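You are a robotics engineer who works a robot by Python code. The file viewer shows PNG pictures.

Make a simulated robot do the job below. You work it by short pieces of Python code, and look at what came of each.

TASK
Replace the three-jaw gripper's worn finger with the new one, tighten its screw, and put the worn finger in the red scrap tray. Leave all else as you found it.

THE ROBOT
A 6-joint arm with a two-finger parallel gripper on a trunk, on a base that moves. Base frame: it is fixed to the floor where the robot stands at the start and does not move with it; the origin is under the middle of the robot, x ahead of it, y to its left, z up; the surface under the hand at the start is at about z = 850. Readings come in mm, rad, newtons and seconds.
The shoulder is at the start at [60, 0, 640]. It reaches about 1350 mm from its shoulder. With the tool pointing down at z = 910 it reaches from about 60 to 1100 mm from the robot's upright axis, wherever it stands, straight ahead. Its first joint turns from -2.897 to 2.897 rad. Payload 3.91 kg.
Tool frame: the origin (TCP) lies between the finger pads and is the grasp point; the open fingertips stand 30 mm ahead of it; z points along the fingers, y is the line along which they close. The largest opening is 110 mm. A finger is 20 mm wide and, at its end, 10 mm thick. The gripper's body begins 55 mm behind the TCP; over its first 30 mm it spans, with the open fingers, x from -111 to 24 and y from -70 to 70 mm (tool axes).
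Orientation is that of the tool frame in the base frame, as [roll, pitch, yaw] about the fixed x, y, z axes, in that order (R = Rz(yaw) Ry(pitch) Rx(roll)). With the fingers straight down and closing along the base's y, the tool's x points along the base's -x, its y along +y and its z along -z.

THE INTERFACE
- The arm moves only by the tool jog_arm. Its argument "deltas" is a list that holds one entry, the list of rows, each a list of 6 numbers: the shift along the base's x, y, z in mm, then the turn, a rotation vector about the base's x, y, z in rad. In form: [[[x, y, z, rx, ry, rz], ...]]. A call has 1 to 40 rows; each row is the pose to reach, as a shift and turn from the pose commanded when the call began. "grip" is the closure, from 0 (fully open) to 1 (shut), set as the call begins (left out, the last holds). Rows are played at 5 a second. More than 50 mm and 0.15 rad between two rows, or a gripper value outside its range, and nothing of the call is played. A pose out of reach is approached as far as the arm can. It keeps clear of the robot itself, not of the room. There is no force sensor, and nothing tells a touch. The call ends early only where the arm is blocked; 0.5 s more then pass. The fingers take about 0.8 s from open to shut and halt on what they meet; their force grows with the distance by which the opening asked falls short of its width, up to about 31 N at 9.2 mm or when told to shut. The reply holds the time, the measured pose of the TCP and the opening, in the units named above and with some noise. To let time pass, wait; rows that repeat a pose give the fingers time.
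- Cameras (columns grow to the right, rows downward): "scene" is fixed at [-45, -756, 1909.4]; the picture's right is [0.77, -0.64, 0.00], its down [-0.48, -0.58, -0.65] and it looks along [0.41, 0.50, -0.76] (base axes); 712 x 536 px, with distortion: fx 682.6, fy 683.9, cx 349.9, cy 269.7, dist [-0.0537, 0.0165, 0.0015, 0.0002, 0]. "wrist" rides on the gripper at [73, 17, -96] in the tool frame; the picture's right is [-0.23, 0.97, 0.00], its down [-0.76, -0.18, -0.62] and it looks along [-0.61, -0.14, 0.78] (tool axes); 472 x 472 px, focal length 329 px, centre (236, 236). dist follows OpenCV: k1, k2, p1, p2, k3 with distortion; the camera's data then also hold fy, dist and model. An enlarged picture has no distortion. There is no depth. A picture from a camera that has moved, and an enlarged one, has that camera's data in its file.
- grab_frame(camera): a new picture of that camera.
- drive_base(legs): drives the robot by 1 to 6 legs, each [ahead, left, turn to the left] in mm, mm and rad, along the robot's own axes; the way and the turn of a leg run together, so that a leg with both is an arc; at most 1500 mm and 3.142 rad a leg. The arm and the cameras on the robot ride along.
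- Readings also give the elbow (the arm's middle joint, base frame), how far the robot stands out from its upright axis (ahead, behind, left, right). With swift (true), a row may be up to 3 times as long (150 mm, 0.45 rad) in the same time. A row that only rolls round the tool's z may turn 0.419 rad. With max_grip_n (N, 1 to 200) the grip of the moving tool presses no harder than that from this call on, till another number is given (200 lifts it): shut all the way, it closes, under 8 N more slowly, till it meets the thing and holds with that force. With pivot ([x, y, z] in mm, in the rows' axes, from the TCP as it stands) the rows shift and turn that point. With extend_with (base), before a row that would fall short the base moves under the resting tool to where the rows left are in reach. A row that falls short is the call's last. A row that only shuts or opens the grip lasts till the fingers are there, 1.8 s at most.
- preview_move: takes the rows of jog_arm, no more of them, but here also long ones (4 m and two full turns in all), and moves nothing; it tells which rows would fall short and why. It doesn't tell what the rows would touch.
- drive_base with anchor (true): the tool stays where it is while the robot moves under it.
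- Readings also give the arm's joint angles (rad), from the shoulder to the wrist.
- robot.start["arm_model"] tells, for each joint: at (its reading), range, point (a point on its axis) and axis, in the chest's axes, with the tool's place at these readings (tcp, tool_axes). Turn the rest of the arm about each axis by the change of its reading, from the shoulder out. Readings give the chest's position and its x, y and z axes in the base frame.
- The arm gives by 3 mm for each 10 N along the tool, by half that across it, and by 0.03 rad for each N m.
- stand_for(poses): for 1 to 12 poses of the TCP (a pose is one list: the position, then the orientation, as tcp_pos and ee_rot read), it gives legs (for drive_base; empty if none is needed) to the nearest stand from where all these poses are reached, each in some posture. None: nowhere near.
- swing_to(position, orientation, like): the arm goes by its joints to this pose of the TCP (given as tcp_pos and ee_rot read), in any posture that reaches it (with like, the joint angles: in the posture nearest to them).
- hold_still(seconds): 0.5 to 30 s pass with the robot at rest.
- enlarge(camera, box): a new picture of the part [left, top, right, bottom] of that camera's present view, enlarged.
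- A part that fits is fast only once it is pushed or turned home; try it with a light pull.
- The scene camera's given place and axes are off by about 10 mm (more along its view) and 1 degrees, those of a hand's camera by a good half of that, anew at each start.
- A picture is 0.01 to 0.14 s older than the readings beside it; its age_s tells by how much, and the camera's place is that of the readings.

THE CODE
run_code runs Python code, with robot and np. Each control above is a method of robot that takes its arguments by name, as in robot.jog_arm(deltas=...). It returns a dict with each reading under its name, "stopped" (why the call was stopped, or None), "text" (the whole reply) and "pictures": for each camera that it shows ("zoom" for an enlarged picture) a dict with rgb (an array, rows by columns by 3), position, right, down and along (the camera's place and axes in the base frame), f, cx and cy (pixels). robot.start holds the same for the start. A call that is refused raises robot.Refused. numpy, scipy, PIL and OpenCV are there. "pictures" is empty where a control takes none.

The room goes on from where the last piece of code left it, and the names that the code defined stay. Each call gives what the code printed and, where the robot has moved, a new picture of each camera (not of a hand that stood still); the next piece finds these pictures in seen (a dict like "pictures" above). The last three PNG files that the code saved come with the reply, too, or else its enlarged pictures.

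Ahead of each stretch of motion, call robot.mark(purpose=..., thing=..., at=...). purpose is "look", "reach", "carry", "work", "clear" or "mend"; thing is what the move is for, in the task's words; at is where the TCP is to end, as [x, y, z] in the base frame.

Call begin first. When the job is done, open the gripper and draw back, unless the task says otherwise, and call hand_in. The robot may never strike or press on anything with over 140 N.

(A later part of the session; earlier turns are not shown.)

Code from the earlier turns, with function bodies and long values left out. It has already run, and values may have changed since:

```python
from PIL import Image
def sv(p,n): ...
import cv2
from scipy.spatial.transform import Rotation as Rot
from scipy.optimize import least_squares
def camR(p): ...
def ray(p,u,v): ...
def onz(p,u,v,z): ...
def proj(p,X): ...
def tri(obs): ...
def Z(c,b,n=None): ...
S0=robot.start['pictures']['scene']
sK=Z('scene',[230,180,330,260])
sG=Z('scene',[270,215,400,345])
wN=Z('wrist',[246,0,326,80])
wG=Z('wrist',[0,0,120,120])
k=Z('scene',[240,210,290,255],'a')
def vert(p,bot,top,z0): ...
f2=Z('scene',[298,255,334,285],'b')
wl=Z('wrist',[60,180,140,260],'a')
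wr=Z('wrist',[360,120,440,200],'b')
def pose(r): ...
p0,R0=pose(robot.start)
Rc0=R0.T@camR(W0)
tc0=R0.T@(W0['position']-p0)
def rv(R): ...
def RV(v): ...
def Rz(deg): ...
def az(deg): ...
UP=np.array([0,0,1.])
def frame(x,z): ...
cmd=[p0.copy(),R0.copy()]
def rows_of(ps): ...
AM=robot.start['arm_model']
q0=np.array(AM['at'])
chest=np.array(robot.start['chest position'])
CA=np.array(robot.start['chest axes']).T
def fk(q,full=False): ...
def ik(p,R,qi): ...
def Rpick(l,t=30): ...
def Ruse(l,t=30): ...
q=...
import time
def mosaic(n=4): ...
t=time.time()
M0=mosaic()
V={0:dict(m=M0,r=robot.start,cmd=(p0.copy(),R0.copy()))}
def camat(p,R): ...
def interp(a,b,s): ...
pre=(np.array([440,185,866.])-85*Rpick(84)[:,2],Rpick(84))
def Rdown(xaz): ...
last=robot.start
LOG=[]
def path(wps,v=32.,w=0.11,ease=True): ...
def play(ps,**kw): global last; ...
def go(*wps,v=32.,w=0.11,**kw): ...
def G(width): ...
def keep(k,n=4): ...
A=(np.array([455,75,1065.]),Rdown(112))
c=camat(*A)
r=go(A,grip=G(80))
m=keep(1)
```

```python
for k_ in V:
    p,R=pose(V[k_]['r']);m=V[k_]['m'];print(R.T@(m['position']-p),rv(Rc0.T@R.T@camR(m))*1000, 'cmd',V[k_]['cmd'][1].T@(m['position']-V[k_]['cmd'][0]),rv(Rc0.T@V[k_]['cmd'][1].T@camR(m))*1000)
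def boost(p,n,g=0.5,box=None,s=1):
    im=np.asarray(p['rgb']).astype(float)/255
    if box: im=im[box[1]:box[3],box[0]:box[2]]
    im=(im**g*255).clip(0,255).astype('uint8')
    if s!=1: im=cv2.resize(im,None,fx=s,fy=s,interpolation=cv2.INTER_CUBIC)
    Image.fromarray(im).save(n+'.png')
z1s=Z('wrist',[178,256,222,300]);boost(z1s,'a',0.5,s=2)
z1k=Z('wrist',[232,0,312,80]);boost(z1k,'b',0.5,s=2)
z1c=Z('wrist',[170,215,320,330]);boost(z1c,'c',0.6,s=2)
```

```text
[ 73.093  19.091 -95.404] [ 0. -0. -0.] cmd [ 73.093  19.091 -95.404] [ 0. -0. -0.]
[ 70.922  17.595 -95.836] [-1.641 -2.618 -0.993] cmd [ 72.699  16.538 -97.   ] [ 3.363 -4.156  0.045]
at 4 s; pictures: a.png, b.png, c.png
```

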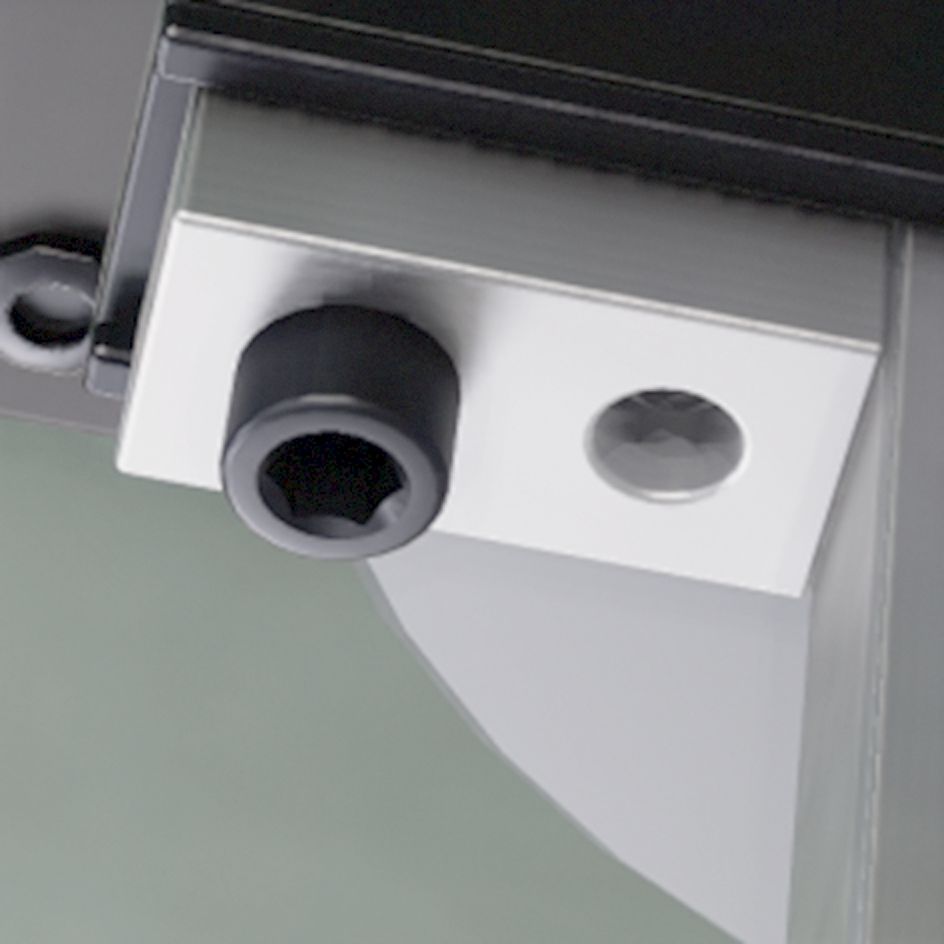

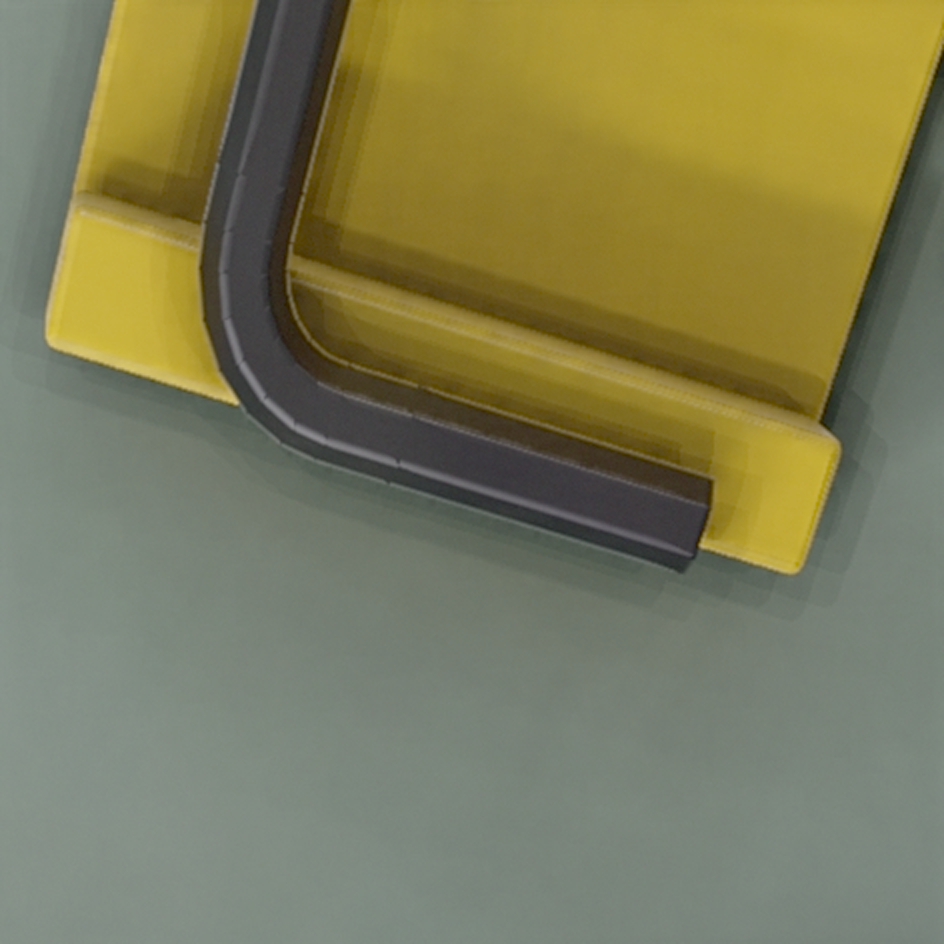

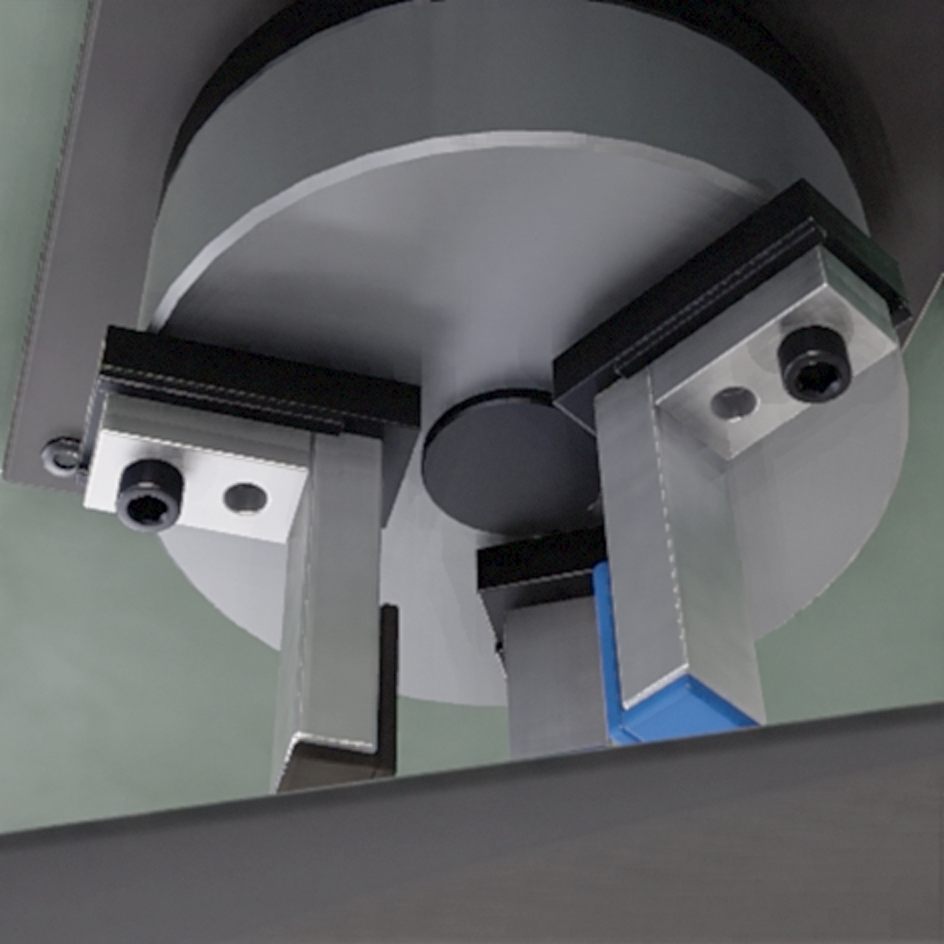

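```python
z1l=Z('wrist',[110,175,170,235]);boost(z1l,'a',0.6,s=2)
z1r=Z('wrist',[320,138,380,198]);boost(z1r,'b',0.6,s=2)
z1n=Z('wrist',[375,0,455,80]);boost(z1n,'c',0.6,s=2)
```

```text
at 4 s; pictures: a.png, b.png, c.png
```

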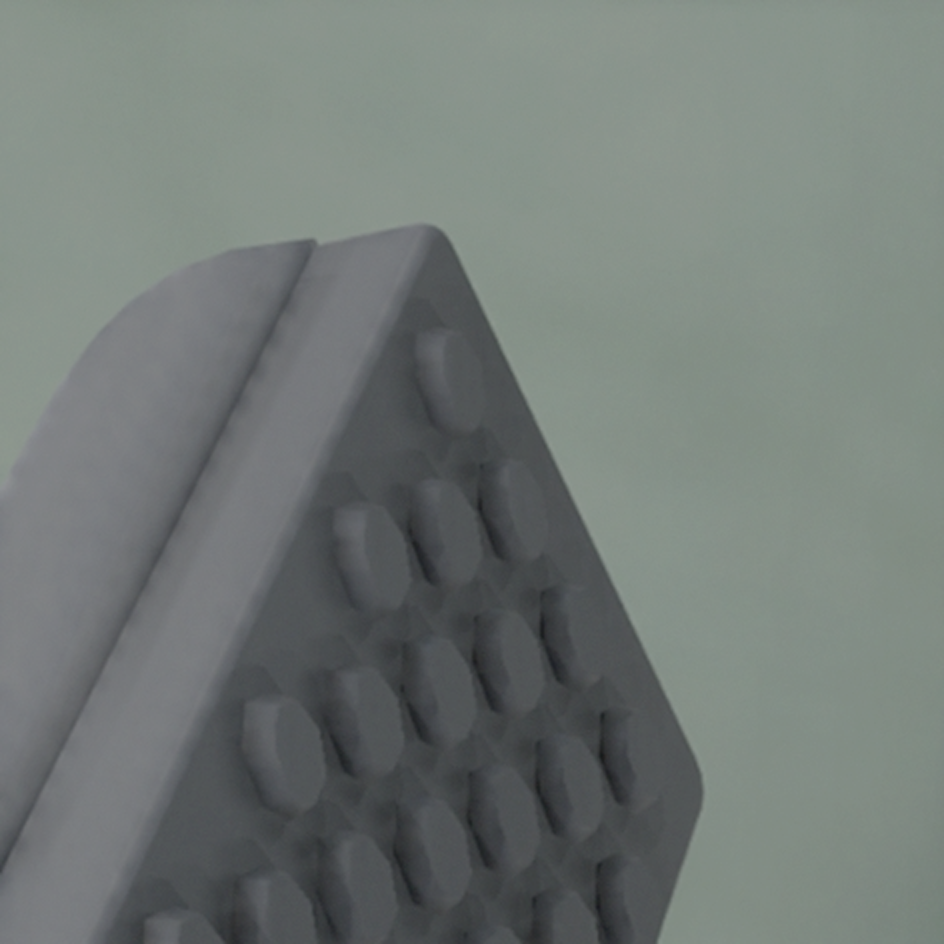

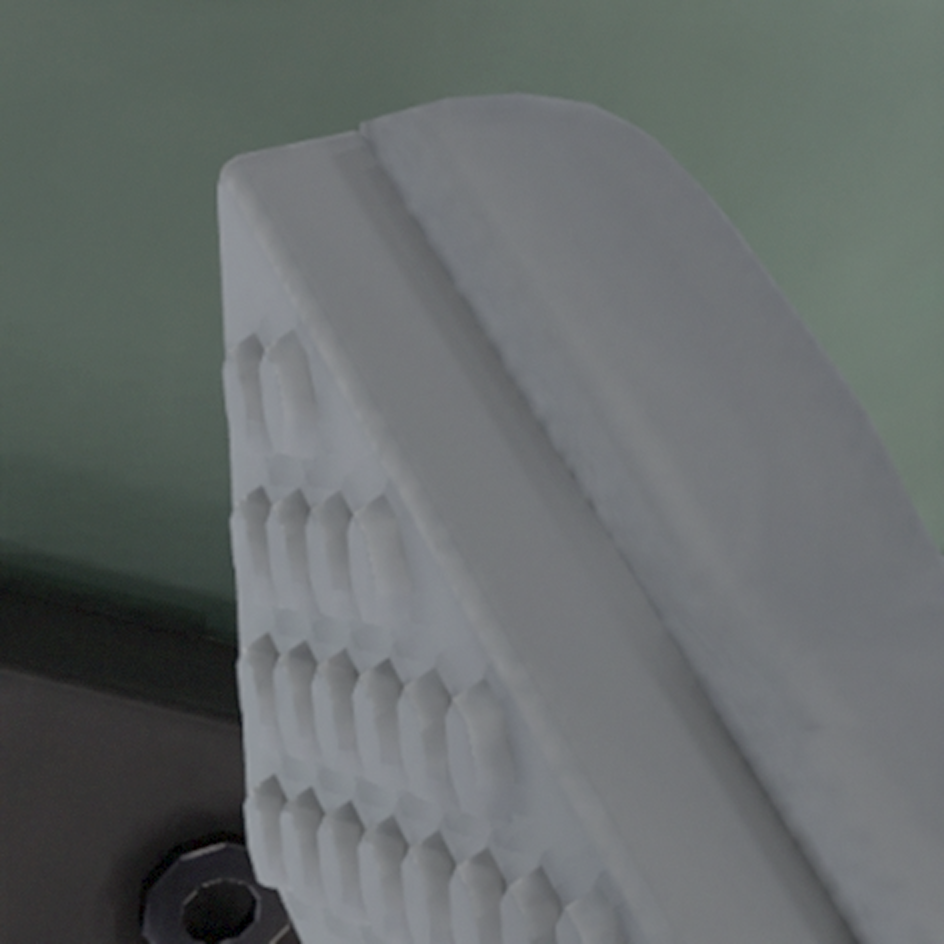

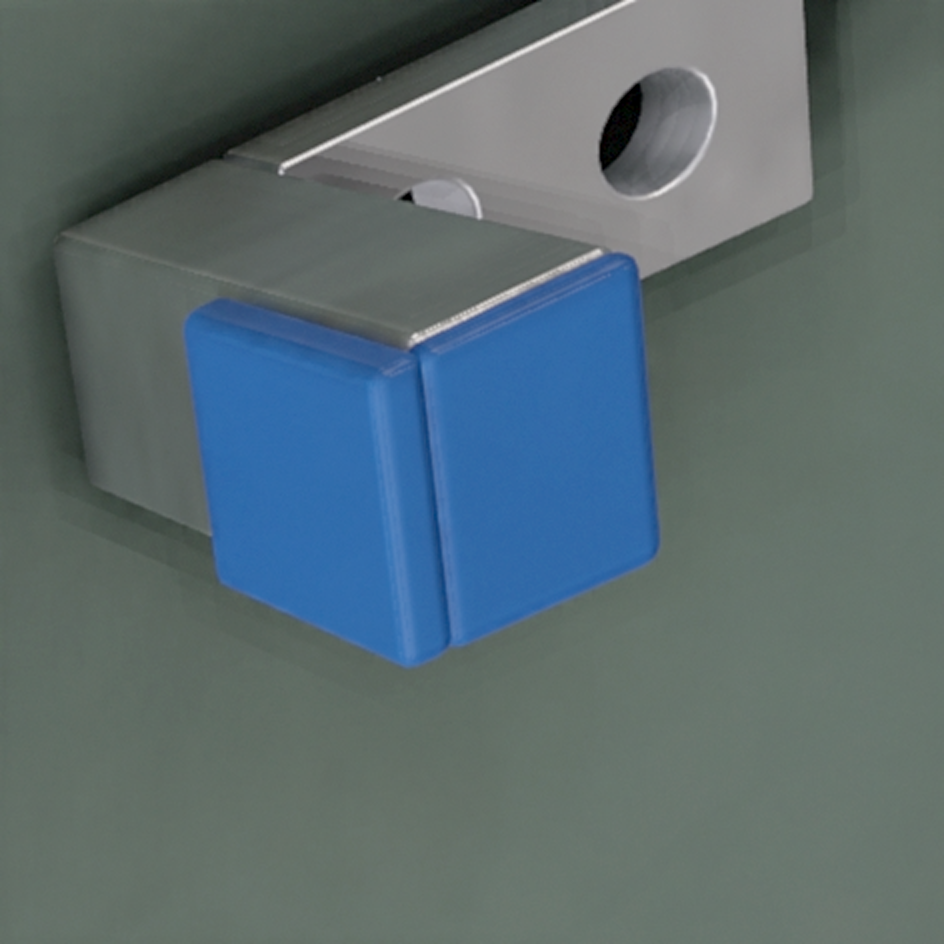

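```python
OBS=[];FOBS=[];CAMS={'S':(np.array(S0['position'],float),camR(S0))}
def nrm(p,u,v): return np.array([(u-p['cx'])/p['f'],(v-p['cy'])/p['f']])
def ob(view,p,s=1,sig=None,**pts):
    if view not in CAMS: CAMS[view]=(np.array(p['position'],float),camR(p))
    for n,(u,v) in pts.items():
        OBS.append((view,n,nrm(p,(u+0.5)/s,(v+0.5)/s),sig or (0.00025 if view=='S' else 0.0008)))
def fob(p,s,w,sx,sy,uv,line=False,sig=0.0012): FOBS.append((w,sx,sy,nrm(p,(uv[0]+.5)/s,(uv[1]+.5)/s),line,sig))
ob(1,z1s,2,w_ey=(178,213),w_em=(117,468),w_py=(880,349),w_pm=(801,597),w_pin=(665,444),w_scr=(335,477))
ob('S',f2,1,w_ey=(172,345),w_em=(240,427),w_py=(385,242),w_pm=(451,322),w_pin=(364,305),w_scr=(264,323))
ob(1,z1c,2,j_e1=(826,283),j_e2=(897,345),j_p1=(657,402),j_p2=(726,461),j_pin=(735,403),j_scr=(817,376))
ob(0,wG,1,j_e1=(347,114),j_e2=(337,194),j_p1=(189,46),j_p2=(183,130),j_pin=(226,105))
ob(0,wN,1,n_hole=(286,275),n_c=(286,349),n_c2=(353,276));ob(1,z1n,2,n_hole=(658,133),n_c=(813,199));ob('S',sK,1,n_hole=(525,191),n_c=(554,179),sig=0.0004)
ob(1,z1k,2,h1=(45,345),h2=(799,577),h3=(844,441),h4=(77,205));ob('S',k,1,h1=(306,420),h2=(558,303),h3=(538,281),h4=(285,399))
ob(1,V[1]['m'],1,ps1=(814,658),sig=0.0015);ob('S',sG,1,ps1=(160,268),ps2=(564,338),sig=0.0005);ob(0,wG,1,ps2=(44,325),sig=0.0015)
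fob(wl,1,109.9,1,-1,(267,92));fob(wl,1,109.9,-1,-1,(381,300));fob(wr,1,109.9,1,1,(82,116));fob(wr,1,109.9,-1,1,(75,377))
fob(z1l,2,79.8,1,-1,(438,218));fob(z1l,2,79.8,-1,-1,(708,783));fob(z1r,2,79.8,1,1,(217,162));fob(z1r,2,79.8,-1,1,(251,868),sig=0.002)
fob(V[1]['m'],1,79.8,1,-1,(268,1360),True,0.003);fob(V[1]['m'],1,79.8,-1,-1,(472,1346),True,0.002);fob(V[1]['m'],1,79.8,1,1,(1630,1178),True,0.003)
MOUNT=[(pose(V[k_]['r']),V[k_]['m']) for k_ in V]
def nominal():
    Rs=[R.T@camR(m) for (p,R),m in MOUNT];return Rot.from_matrix(Rs).mean().as_matrix(),np.array([73,17,-96.])
CAL={}
def bundle(vs=(0.3,0.001),show=True,extra=None):
    Rn,tn=nominal()
    views=[v for v in CAMS if v!='S'];names=sorted({o[1] for o in OBS if sum(q[1]==o[1] for q in OBS)>1})
    def cam(x,v):
        o,R=CAMS[v]
        if v=='S': return o+x[9:12],R@RV(x[6:9])
        i=14+6*views.index(v);return o+R@x[3:6]+x[i+3:i+6],RV(x[i:i+3])@R@RV(x[0:3])
    n0=14+6*len(views);X0=[]
    for n in names:
        A_=np.zeros((3,3));b=np.zeros(3)
        for v,nn,xy,s in OBS:
            if nn==n:
                o,R=CAMS[v];d=R@np.r_[xy,1];d/=np.linalg.norm(d);M=np.eye(3)-np.outer(d,d);A_+=M;b+=M@o
        X0.append(np.linalg.solve(A_,b))
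    x0=np.r_[np.zeros(n0),np.ravel(X0)];x0[12]=9.7;x0[13]=0.5
    def f(x,lab=False):
        r=[];L=[];cs={v:cam(x,v) for v in CAMS};X=dict(zip(names,x[n0:].reshape(-1,3)))
        for v,n,xy,s in OBS:
            if n in X:
                o,R=cs[v];q=R.T@(X[n]-o);r+=list((q[:2]/q[2]-xy)/s);L+=[(v,n)]*2
        Rt=Rn@RV(x[0:3]);tt=tn+Rn@x[3:6]
        for w,sx,sy,xy,line,s in FOBS:
            P=np.array([sx*x[12],sy*(w/2+x[13]),30.]);q=Rt.T@(P-tt);a=q[:2]/q[2]
            if line:
                q=Rt.T@(P-[0,0,50]-tt);b=q[:2]/q[2];t=(b-a)/np.linalg.norm(b-a);r.append((t[0]*(xy-a)[1]-t[1]*(xy-a)[0])/s);L.append(('fl',w,sx,sy))
            else: r+=list((a-xy)/s);L+=[('f',w,sx,sy)]*2
        if lab: return np.array(r),L
        r+=list(x[0:3]/0.01)+list(x[3:6]/5)+list(x[6:9]/0.02)+list(x[9:12]/12)+[(x[12]-9.7)/.4,(x[13]-.5)/.4]
        for i in range(len(views)): r+=list(x[14+6*i:17+6*i]/vs[1])+list(x[17+6*i:20+6*i]/vs[0])
        zs=[X[n][2] for n in X if n[:2] in('w_','j_') and n[2:] not in('scr',)]
        r+=list((np.array(zs)-np.mean(zs))/0.2)
        if extra: r+=extra(X)
        return np.array(r)
    s=least_squares(f,x0,x_scale='jac',loss='soft_l1',f_scale=2.);x=s.x
    cov=np.sqrt(np.diag(np.linalg.inv(s.jac.T@s.jac)))
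    CAL.update(dw=x[0:3],tw=x[3:6],ds=x[6:9],ts=x[9:12],Rn=Rn,tn=tn,Rt=Rn@RV(x[0:3]),tt=tn+Rn@x[3:6],X=dict(zip(names,x[n0:].reshape(-1,3))),cams={v:cam(x,v) for v in CAMS})
    r,L=f(x,True)
    if show:
        print('rms',np.sqrt(np.mean(r**2)),'big',[(l,round(a,1)) for l,a in zip(L,r) if abs(a)>2.5])
        print('dw',x[:3]*1e3,'+-',cov[:3]*1e3,'tt',CAL['tt'],'+-',cov[3:6]);print('ds',x[6:9]*1e3,'ts',x[9:12],'finger',x[12:14])
        for i,v in enumerate(views): print('view',v,x[14+6*i:17+6*i]*1e3,x[17+6*i:20+6*i])
        for i,n in enumerate(names): print(n,CAL['X'][n].round(2),cov[n0+3*i:n0+3*i+3].round(1))
def fix(p):
    """picture with corrected camera"""
    q=dict(p);o,R=np.array(p['position'],float),camR(p)
    if np.linalg.norm(o-CAMS['S'][0])<1: o,R=o+CAL['ts'],R@RV(CAL['ds'])
    else: o,R=o+R@CAL['tw'],R@RV(CAL['dw'])
    q.update(position=o,right=R[:,0],down=R[:,1],along=R[:,2]);return q
def intool(p):
    q=dict(p);R=CAL['Rt'];q.update(position=CAL['tt'],right=R[:,0],down=R[:,1],along=R[:,2]);return q
def toolpose(p):
    R=camR(p)@CAL['Rn'].T;return np.array(p['position'])-R@CAL['tn'],R
bundle()
```

```text
rms 0.6211640214466261 big [(('f', 79.8, -1, 1), np.float64(-2.9)), (('fl', 79.8, 1, 1), np.float64(3.9))]
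dw [-0.112 -7.045 -8.286] +- [2.835 3.062 1.203] tt [ 69.282  17.152 -91.453] +- [0.473 0.382 0.817]
ds [4.008 2.825 9.122] ts [ 7.392 -5.835  5.332] finger [9.784 0.846]
view 1 [ 0.824 -0.645  0.38 ] [ 0.173  0.241 -0.008]
view 0 [-1.139  0.719 -0.16 ] [-0.178 -0.236  0.004]
h1 [445.93 114.49 863.75] [0.6 0.7 2.4]
h2 [497.31 109.22 863.29] [0.5 0.7 2.4]
h3 [498.37 117.09 861.94] [0.5 0.7 2.5]
h4 [446.75 122.14 862.39] [0.6 0.6 2.5]
j_e1 [524.2  -21.4  939.87] [0.5 1.1 1.6]
j_e2 [536.89 -30.62 939.86] [0.6 1.1 1.6]
j_p1 [506.56 -46.46 939.87] [0.6 1.2 1.6]
j_p2 [519.1  -55.99 939.87] [0.6 1.2 1.6]
j_pin [517.29 -44.77 939.9 ] [0.6 1.2 1.6]
n_c [599.99 146.03 857.66] [1.1 0.7 2.7]
n_hole [588.44 147.69 857.7 ] [1.  0.7 2.7]
ps1 [432.15  -0.11 865.1 ] [0.8 1.2 2.2]
ps2 [ 552.22 -159.33  866.04] [0.9 2.2 2.2]
w_em [427.45 -80.47 939.89] [0.7 1.5 1.6]
w_ey [429.13 -64.74 939.9 ] [0.7 1.4 1.6]
w_pin [450.91 -74.93 939.95] [0.6 1.5 1.6]
w_pm [457.72 -83.66 939.84] [0.6 1.5 1.6]
w_py [459.42 -68.09 939.8 ] [0.6 1.4 1.6]
w_scr [437.06 -73.33 945.82] [0.7 1.4 1.6]
at 4 s; pictures: none, as the robot has not moved
```

```python
zk=868
def P2(p,u,v,z,s=1): return onz(fix(p),(u+.5)/s,(v+.5)/s,z)
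a=P2(z1k,701,531,zk,2);b=P2(z1k,405,438,zk,2);c=P2(z1k,301,0,zk,2);d=P2(z1k,265,175,zk,2);e=P2(k,104,73,zk);f_=P2(k,228,225,zk);g=P2(k,517,300,zk)
for x in (a,b,c,d,e,f_,g): print(x)
def ang(v): return np.degrees(np.arctan2(v[1],v[0]))
print(ang(a-b),ang(c-d),ang(e-d),ang(e-f_))
for uv in [(113,189),(362,78),(383,102),(132,215)]: print('far rail',P2(k,*uv,863))
ctr=P2(z1s,335,477,945.8,2)
for uv in [(298,532),(365,527),(405,486),(261,478)]:
    x=P2(z1s,*uv,945.4,2);print(x-ctr,ang(x-ctr))
ctr=P2(f2,264,323,945.8)
for uv in [(279,307),(288,329),(241,317),(253,304)]:
    x=P2(f2,*uv,945.4);print(x-ctr,ang(x-ctr))
boost(f2,'a',0.5,box=[200,270,330,400],s=6)
print(ang(CAL['X']['w_ey']-CAL['X']['w_py']),ang(CAL['X']['w_em']-CAL['X']['w_pm']))
```

```text
[489.156 110.857 868.   ]
[469.094 112.999 868.   ]
[458.1   134.439 868.   ]
[457.596 125.431 868.   ]
[465.853 205.774 868.   ]
[460.996 159.182 868.   ]
[489.624 110.647 868.   ]
-6.093321901815471 86.79616658698625 84.1322804612168 84.04953318079056
far rail [452.676 184.52  863.   ]
far rail [503.651 178.81  863.   ]
far rail [502.971 171.235 863.   ]
far rail [451.581 176.837 863.   ]
[-1.334 -4.01  -0.4  ] -108.40296836420886
[ 1.478 -3.229 -0.4  ] -65.40829968449705
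[ 2.97  -0.462 -0.4  ] -8.845866331382302
[-3.122 -0.997 -0.4  ] -162.29404512047645
[ 3.175  1.141 -0.4  ] 19.767826990325492
[ 1.842 -2.365 -0.4  ] -52.085624312188585
[-1.359  2.858 -0.4  ] 115.4295748183362
[ 1.044  3.572 -0.4  ] 73.71393384588303
173.701552435512 173.97908010815658
at 4 s; pictures: a.png
```

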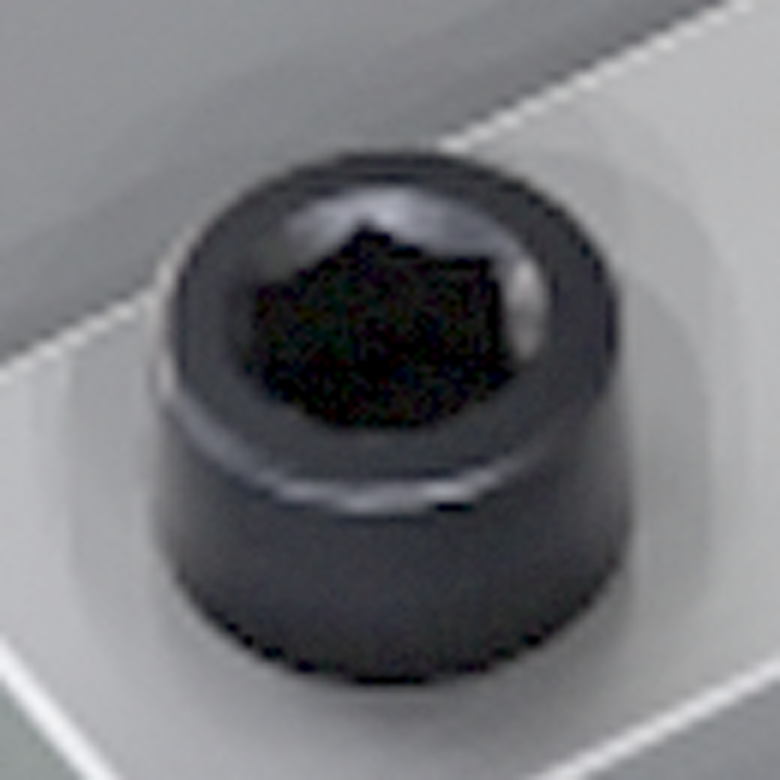

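```python
BETA=10
def Rpick(l,t=30,b=BETA): return frame(az(l),np.sin(np.radians(t))*az(l-90)-np.cos(np.radians(t))*UP)@RV([0,-np.radians(b),0])
def Ruse(l): return RV(az(l)*np.pi/2)@Rpick(l)
Rp=Rpick(84.1);print(Rp)
K=np.array([464.9,195.9,865.5])
robot.mark(purpose='reach',thing='hex key',at=list(K-24*Rp[:,2]))
r=go((K-(24+45)*Rp[:,2],Rp),grip=G(30))
m=keep(2);MOUNT.append((pose(last),m));sv(m,'m.png');print(toolpose(m)[0]-cmd[0],rv(toolpose(m)[1]@cmd[1].T)*1e3)
```

```text
[[ 0.188  0.861  0.472]
 [ 0.971 -0.089 -0.223]
 [-0.15   0.5   -0.853]]
t 6.3 cmd [432.3 211.3 924.3] err [-3.4  1.5  1.9] rot [4. 1. 3.] w 29.7 
[-1.261  1.132  0.523] [0.226 0.652 0.647]
at 6 s; pictures: scene, wrist, m.png
```

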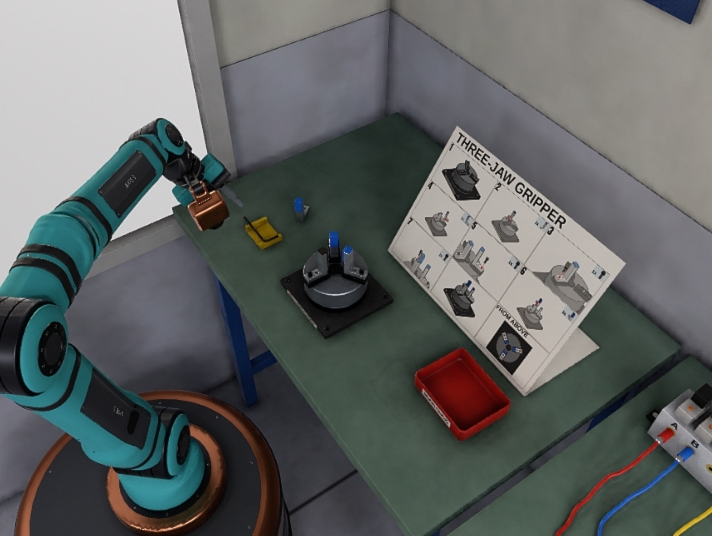

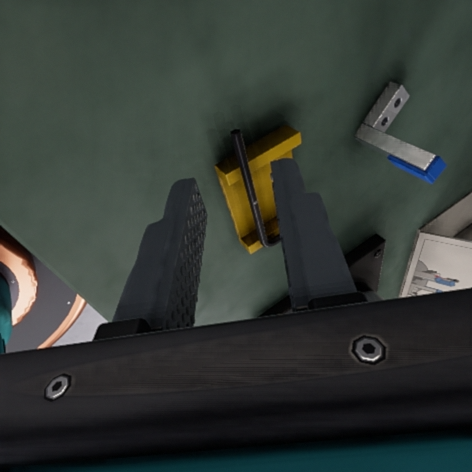

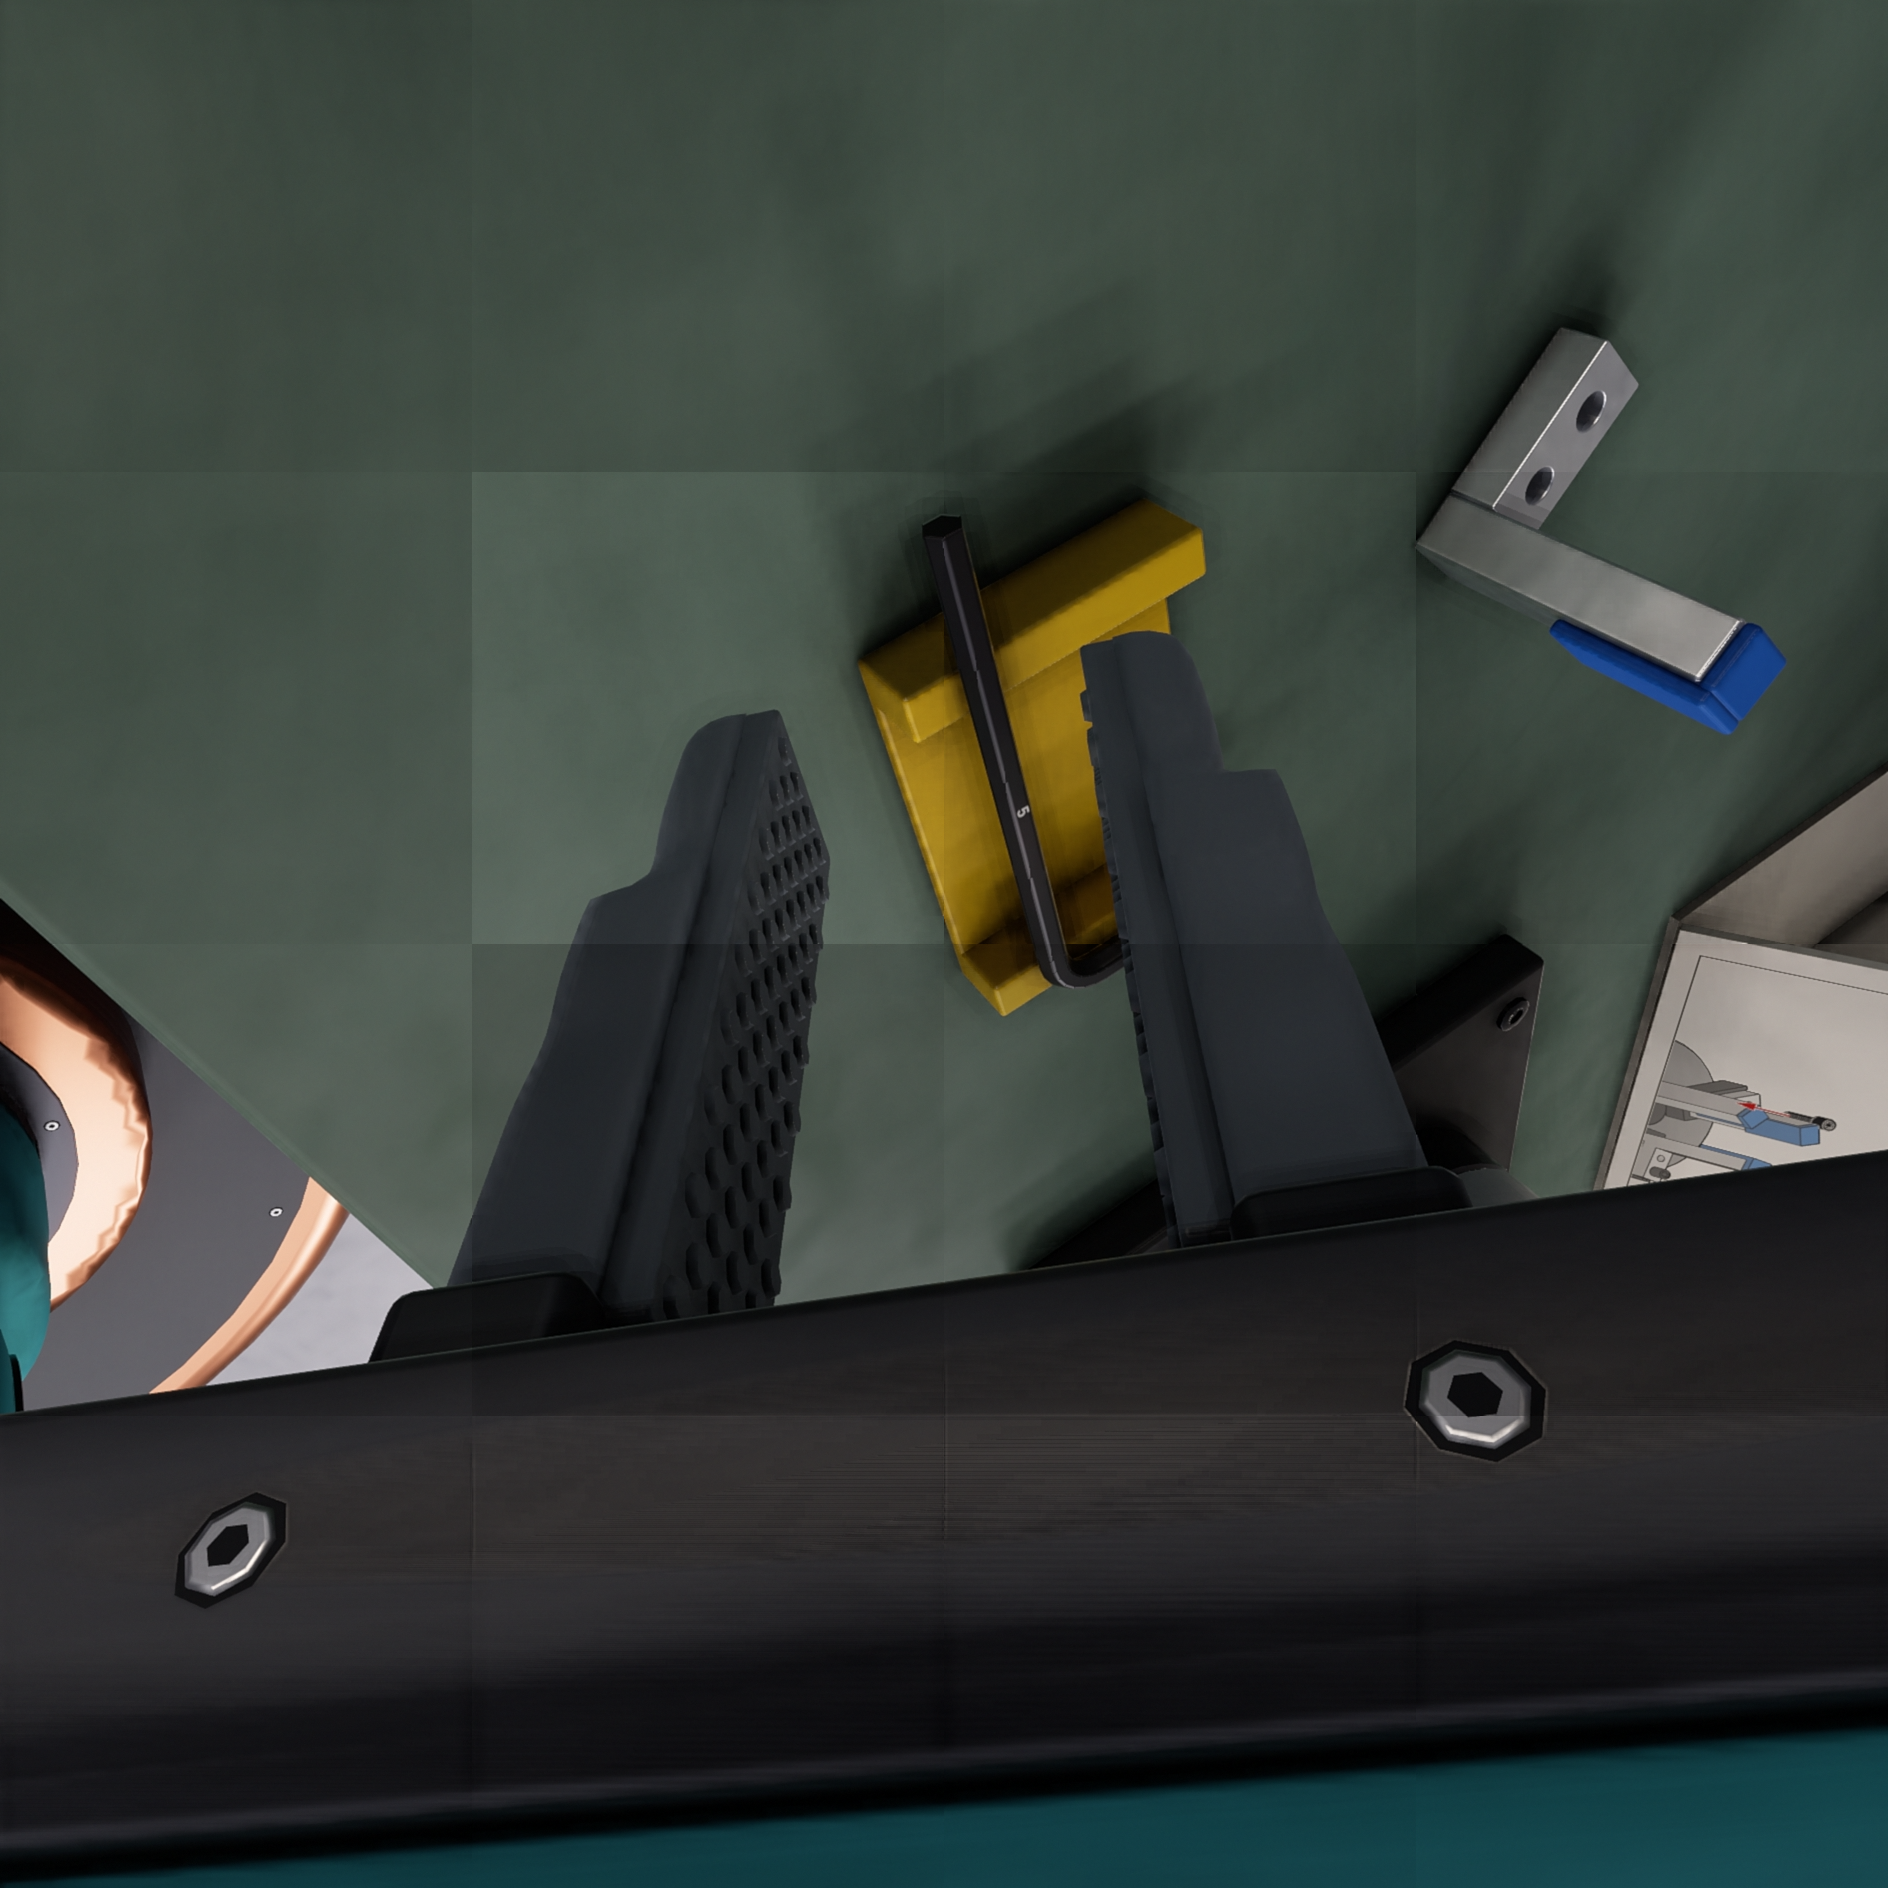

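```python
z2k=Z('wrist',[210,115,310,215]);boost(z2k,'a',0.5,s=2)
z2n=Z('wrist',[350,75,450,175]);boost(z2n,'b',0.6,s=2)
z2l=Z('wrist',[175,165,275,265]);boost(z2l,'c',0.5,s=2)
```

```text
at 6 s; pictures: a.png, b.png, c.png
```

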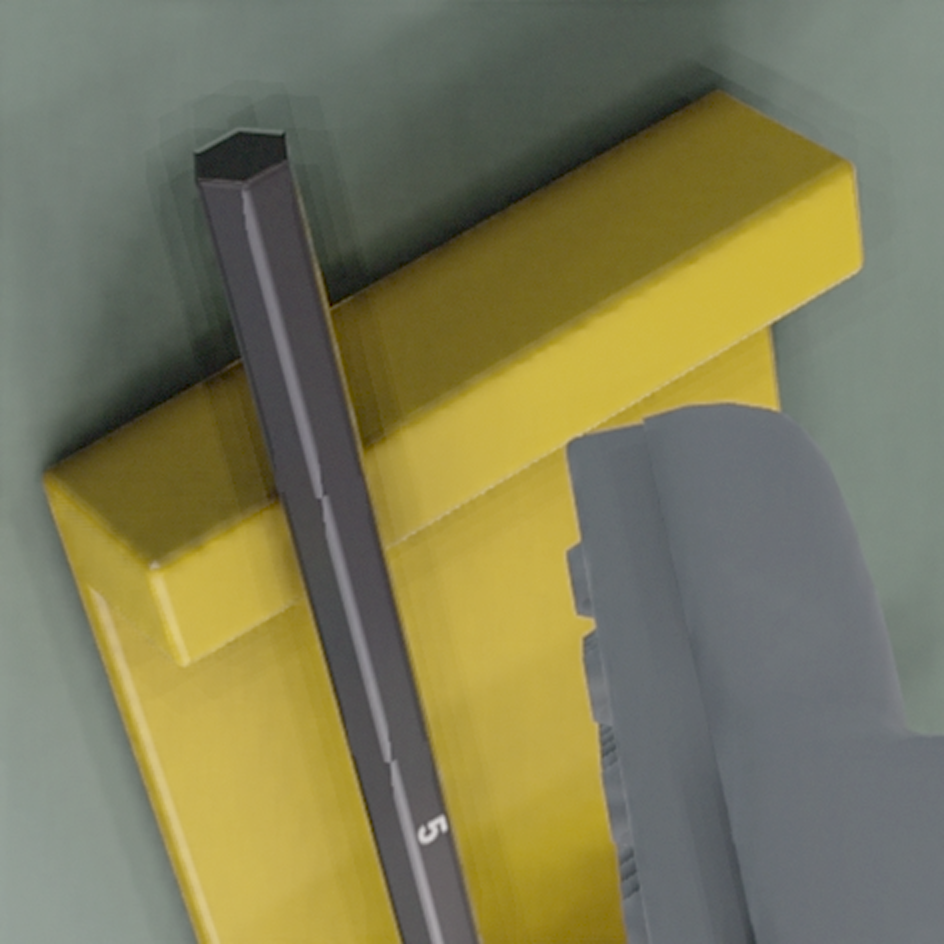

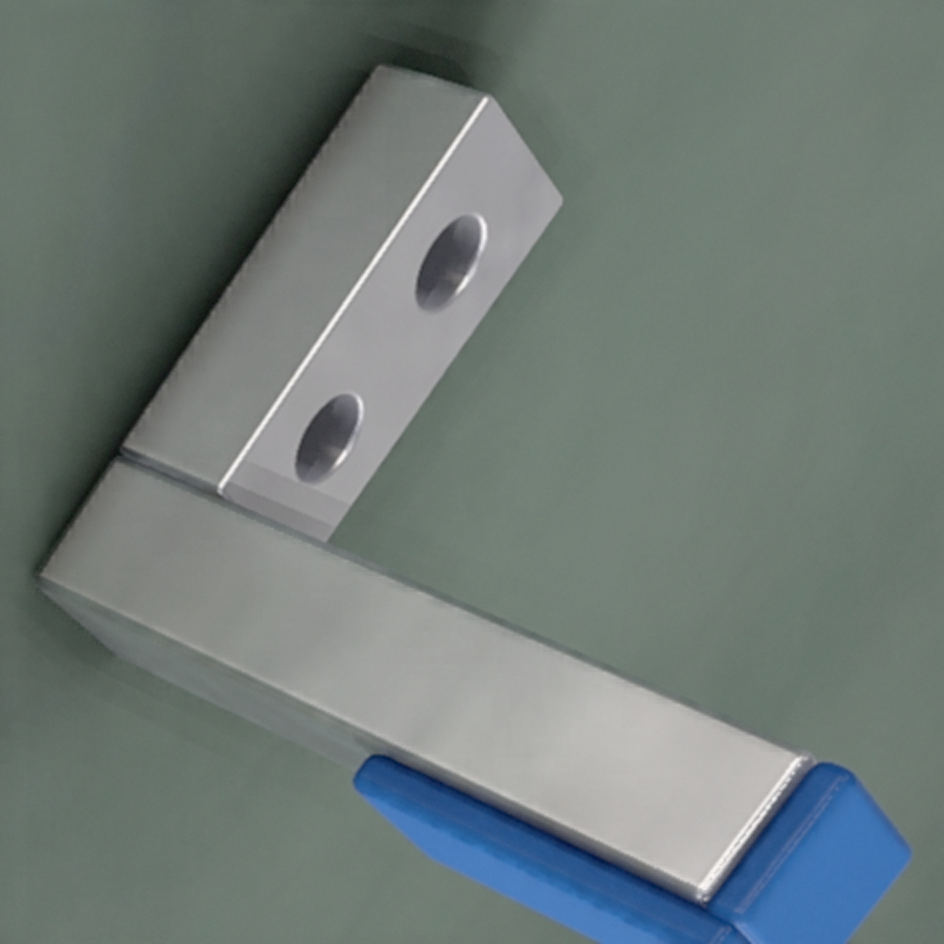

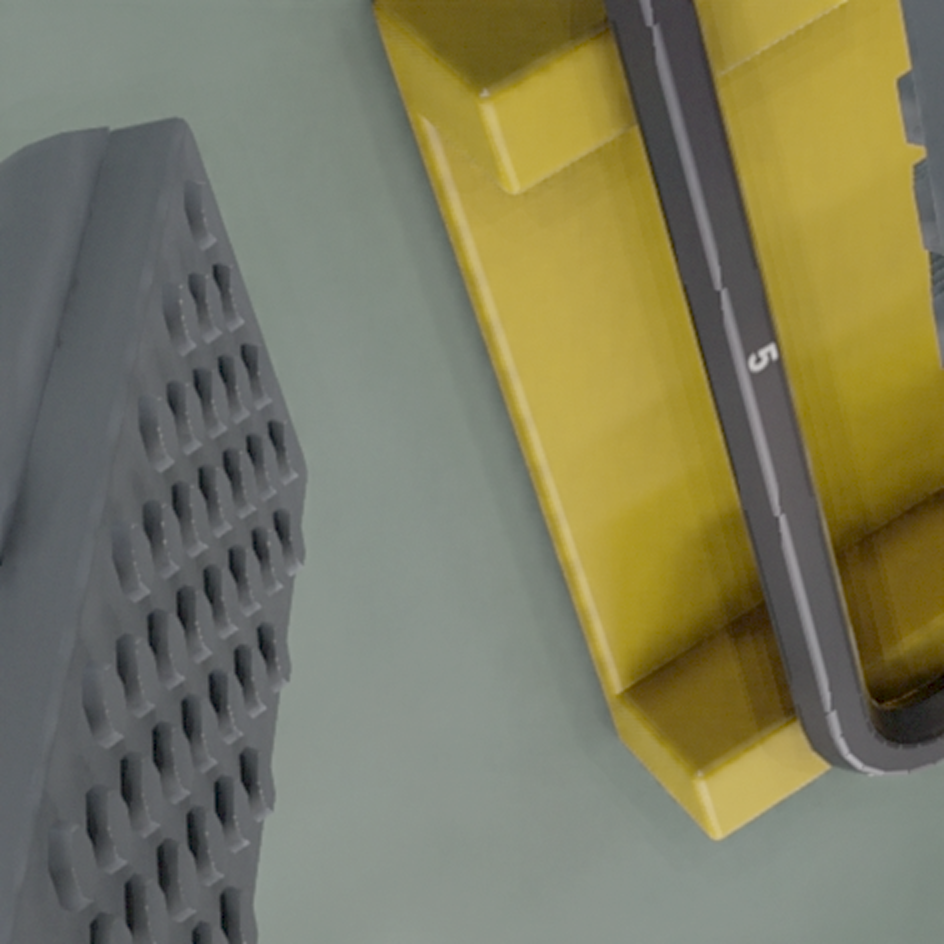

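```python
ob(2,z2k,2,g1=(154,566),g2=(856,163),g3=(864,269),g4=(184,667),g5=(42,475),five=(431,831))
ob('S',k,1,g1=(113,189),g2=(363,77),g3=(384,100),g4=(132,213),g5=(122,238),hb=(313,475),five=(228,225))
ob(2,z2l,2,h1=(717,842),h4=(700,774),hb=(620,739))
ob(2,z2n,2,n_hole=(451,262),n_c=(564,201),n_c2=(488,95),n_p1=(222,490),n_b=(37,578),n_t1=(704,898),n_t2=(806,757))
ob(1,z1n,2,n_p1=(283,170),n_b=(56,238),n_t1=(413,342),n_t2=(603,251))
ob(2,V[2]['m'],1,ps3=(1514,1015),sig=0.0015);ob(1,V[1]['m'],1,ps3=(1332,783),sig=0.0015)
fob(z2l,2,29.7,1,-1,(185,115));fob(z2l,2,29.7,-1,-1,(308,470));fob(z2k,2,29.7,1,1,(565,438))
bundle()
```

```text
rms 0.542504358501998 big [(('f', 79.8, -1, 1), np.float64(-3.3)), (('fl', 79.8, 1, 1), np.float64(4.1))]
dw [-0.818 -6.277 -7.908] +- [1.877 2.428 1.042] tt [ 69.525  16.998 -91.312] +- [0.363 0.271 0.43 ]
ds [5.356 3.397 9.528] ts [ 5.919 -6.808  4.199] finger [9.764 0.841]
view 1 [ 1.063 -1.092 -0.165] [ 0.369  0.313 -0.112]
view 0 [-1.254  0.385  0.007] [-0.076 -0.262  0.027]
view 2 [-0.237  0.196 -0.071] [-0.265 -0.033  0.081]
five [461.65 159.49 867.51] [0.4 0.6 0.7]
g1 [453.78 185.33 862.04] [0.4 0.5 0.8]
g2 [505.09 179.83 861.97] [0.4 0.5 0.8]
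g3 [504.22 172.29 861.98] [0.4 0.5 0.8]
g4 [452.84 177.87 862.23] [0.4 0.6 0.8]
g5 [453.41 185.41 849.08] [0.4 0.5 0.8]
h1 [446.27 114.64 862.5 ] [0.4 0.5 0.7]
h2 [497.71 109.33 862.95] [0.4 0.5 0.9]
h3 [498.77 117.2  861.6 ] [0.4 0.5 0.9]
h4 [447.24 122.29 862.19] [0.4 0.5 0.7]
hb [446.06 114.77 848.93] [0.4 0.6 0.7]
j_e1 [524.49 -21.5  939.45] [0.4 0.7 0.8]
j_e2 [537.2  -30.74 939.44] [0.5 0.7 0.8]
j_p1 [506.84 -46.58 939.44] [0.5 0.7 0.8]
j_p2 [519.39 -56.12 939.45] [0.5 0.7 0.8]
j_pin [517.58 -44.9  939.48] [0.5 0.7 0.8]
n_b [556.88 136.4  848.5 ] [0.4 0.6 0.9]
n_c [600.24 146.07 857.74] [0.5 0.6 0.9]
n_c2 [591.59 159.23 857.46] [0.5 0.6 0.9]
n_hole [588.76 147.75 857.68] [0.5 0.6 0.9]
n_p1 [566.18 142.33 857.77] [0.5 0.6 0.8]
n_t1 [557.07 136.59 906.25] [0.4 0.5 0.7]
n_t2 [565.48 142.11 905.85] [0.4 0.5 0.7]
ps1 [432.45  -0.07 864.65] [0.6 0.8 1.1]
ps2 [ 552.61 -159.45  865.52] [0.8 1.3 1.3]
ps3 [567.59 -14.29 863.76] [0.7 1.3 1.3]
w_em [427.6  -80.55 939.45] [0.6 0.9 0.8]
w_ey [429.3  -64.81 939.47] [0.5 0.8 0.8]
w_pin [451.1  -75.03 939.52] [0.5 0.9 0.8]
w_pm [457.91 -83.77 939.41] [0.5 0.9 0.8]
w_py [459.62 -68.18 939.37] [0.5 0.8 0.8]
w_scr [437.22 -73.43 945.36] [0.5 0.9 0.8]
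at 6 s; pictures: none, as the robot has not moved
```

```python
def fixv(p,v):
    q=dict(p);o,R=CAL['cams'][v];q.update(position=o,right=R[:,0],down=R[:,1],along=R[:,2]);return q
def PV(p,v,u,w,z,s=1): return onz(fixv(p,v),(u+.5)/s,(w+.5)/s,z)
tip=PV(z2k,2,241,158,864.9,2);print(tip,PV(z2k,2,266,176,867.4,2))
a=PV(z1k,1,701,531,867.4,2);b=PV(z1k,1,405,438,867.4,2);c=PV(z1k,1,301,0,867.4,2);print(a,b,c,ang(tip-c),ang(a-b))
l=az(84.0);s_=az(-6.0)
print('long',(tip-a)@l,'short',(a-tip)@s_,'overhang',(tip-CAL['X']['g1'])@l)
KEY0=dict(tip=tip.copy(),l=84.0)
K=tip-9.0*l
off=toolpose(V[2]['m'])[0]+np.array([-.27,-.03,.08])-cmd[0];print(off)
Rp=Rpick(84.0);Pp=K-24*Rp[:,2]-off
for q in [(10,-16,30),(-10,-16,30),(-10,16,30)]: 
    x=K-24*Rp[:,2]+Rp@np.array(q);print(x,(x-CAL['X']['g1'])@l)
robot.mark(purpose='reach',thing='hex key',at=list(Pp))
r=go((Pp-10*Rp[:,2],Rp),(Pp,Rp),v=14,grip=G(12))
z3=Z('wrist',[185,150,305,270]);boost(z3,'a',0.5,s=2);print(toolpose(z3)[0]-cmd[0]);MOUNT.append((pose(last),z3))
s3=Z('scene',[215,185,295,255],'b')
```

```text
[466.577 206.809 864.9  ] [466.584 206.736 867.4  ]
[489.94  111.439 867.4  ] [469.846 113.588 867.4  ] [458.837 135.056 867.4  ] 83.84282296278715 -6.103784087758586
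long 92.40451434865246 short 33.203693909024985 overhang 22.702731138779196
[-1.47   1.22   0.482]
[456.578 207.665 850.279] 22.50891960289967
[452.793 188.258 853.287] 2.8127645426555237
[480.354 185.361 869.287] 2.8127645426555334
t 7.8 cmd [455.8 202.  884.9] err [-3.3  2.2  2.2] rot [4. 1. 3.] w 11.7 
[-1.295  0.839  1.494]
at 8 s; pictures: scene, wrist, a.png, b.png
```

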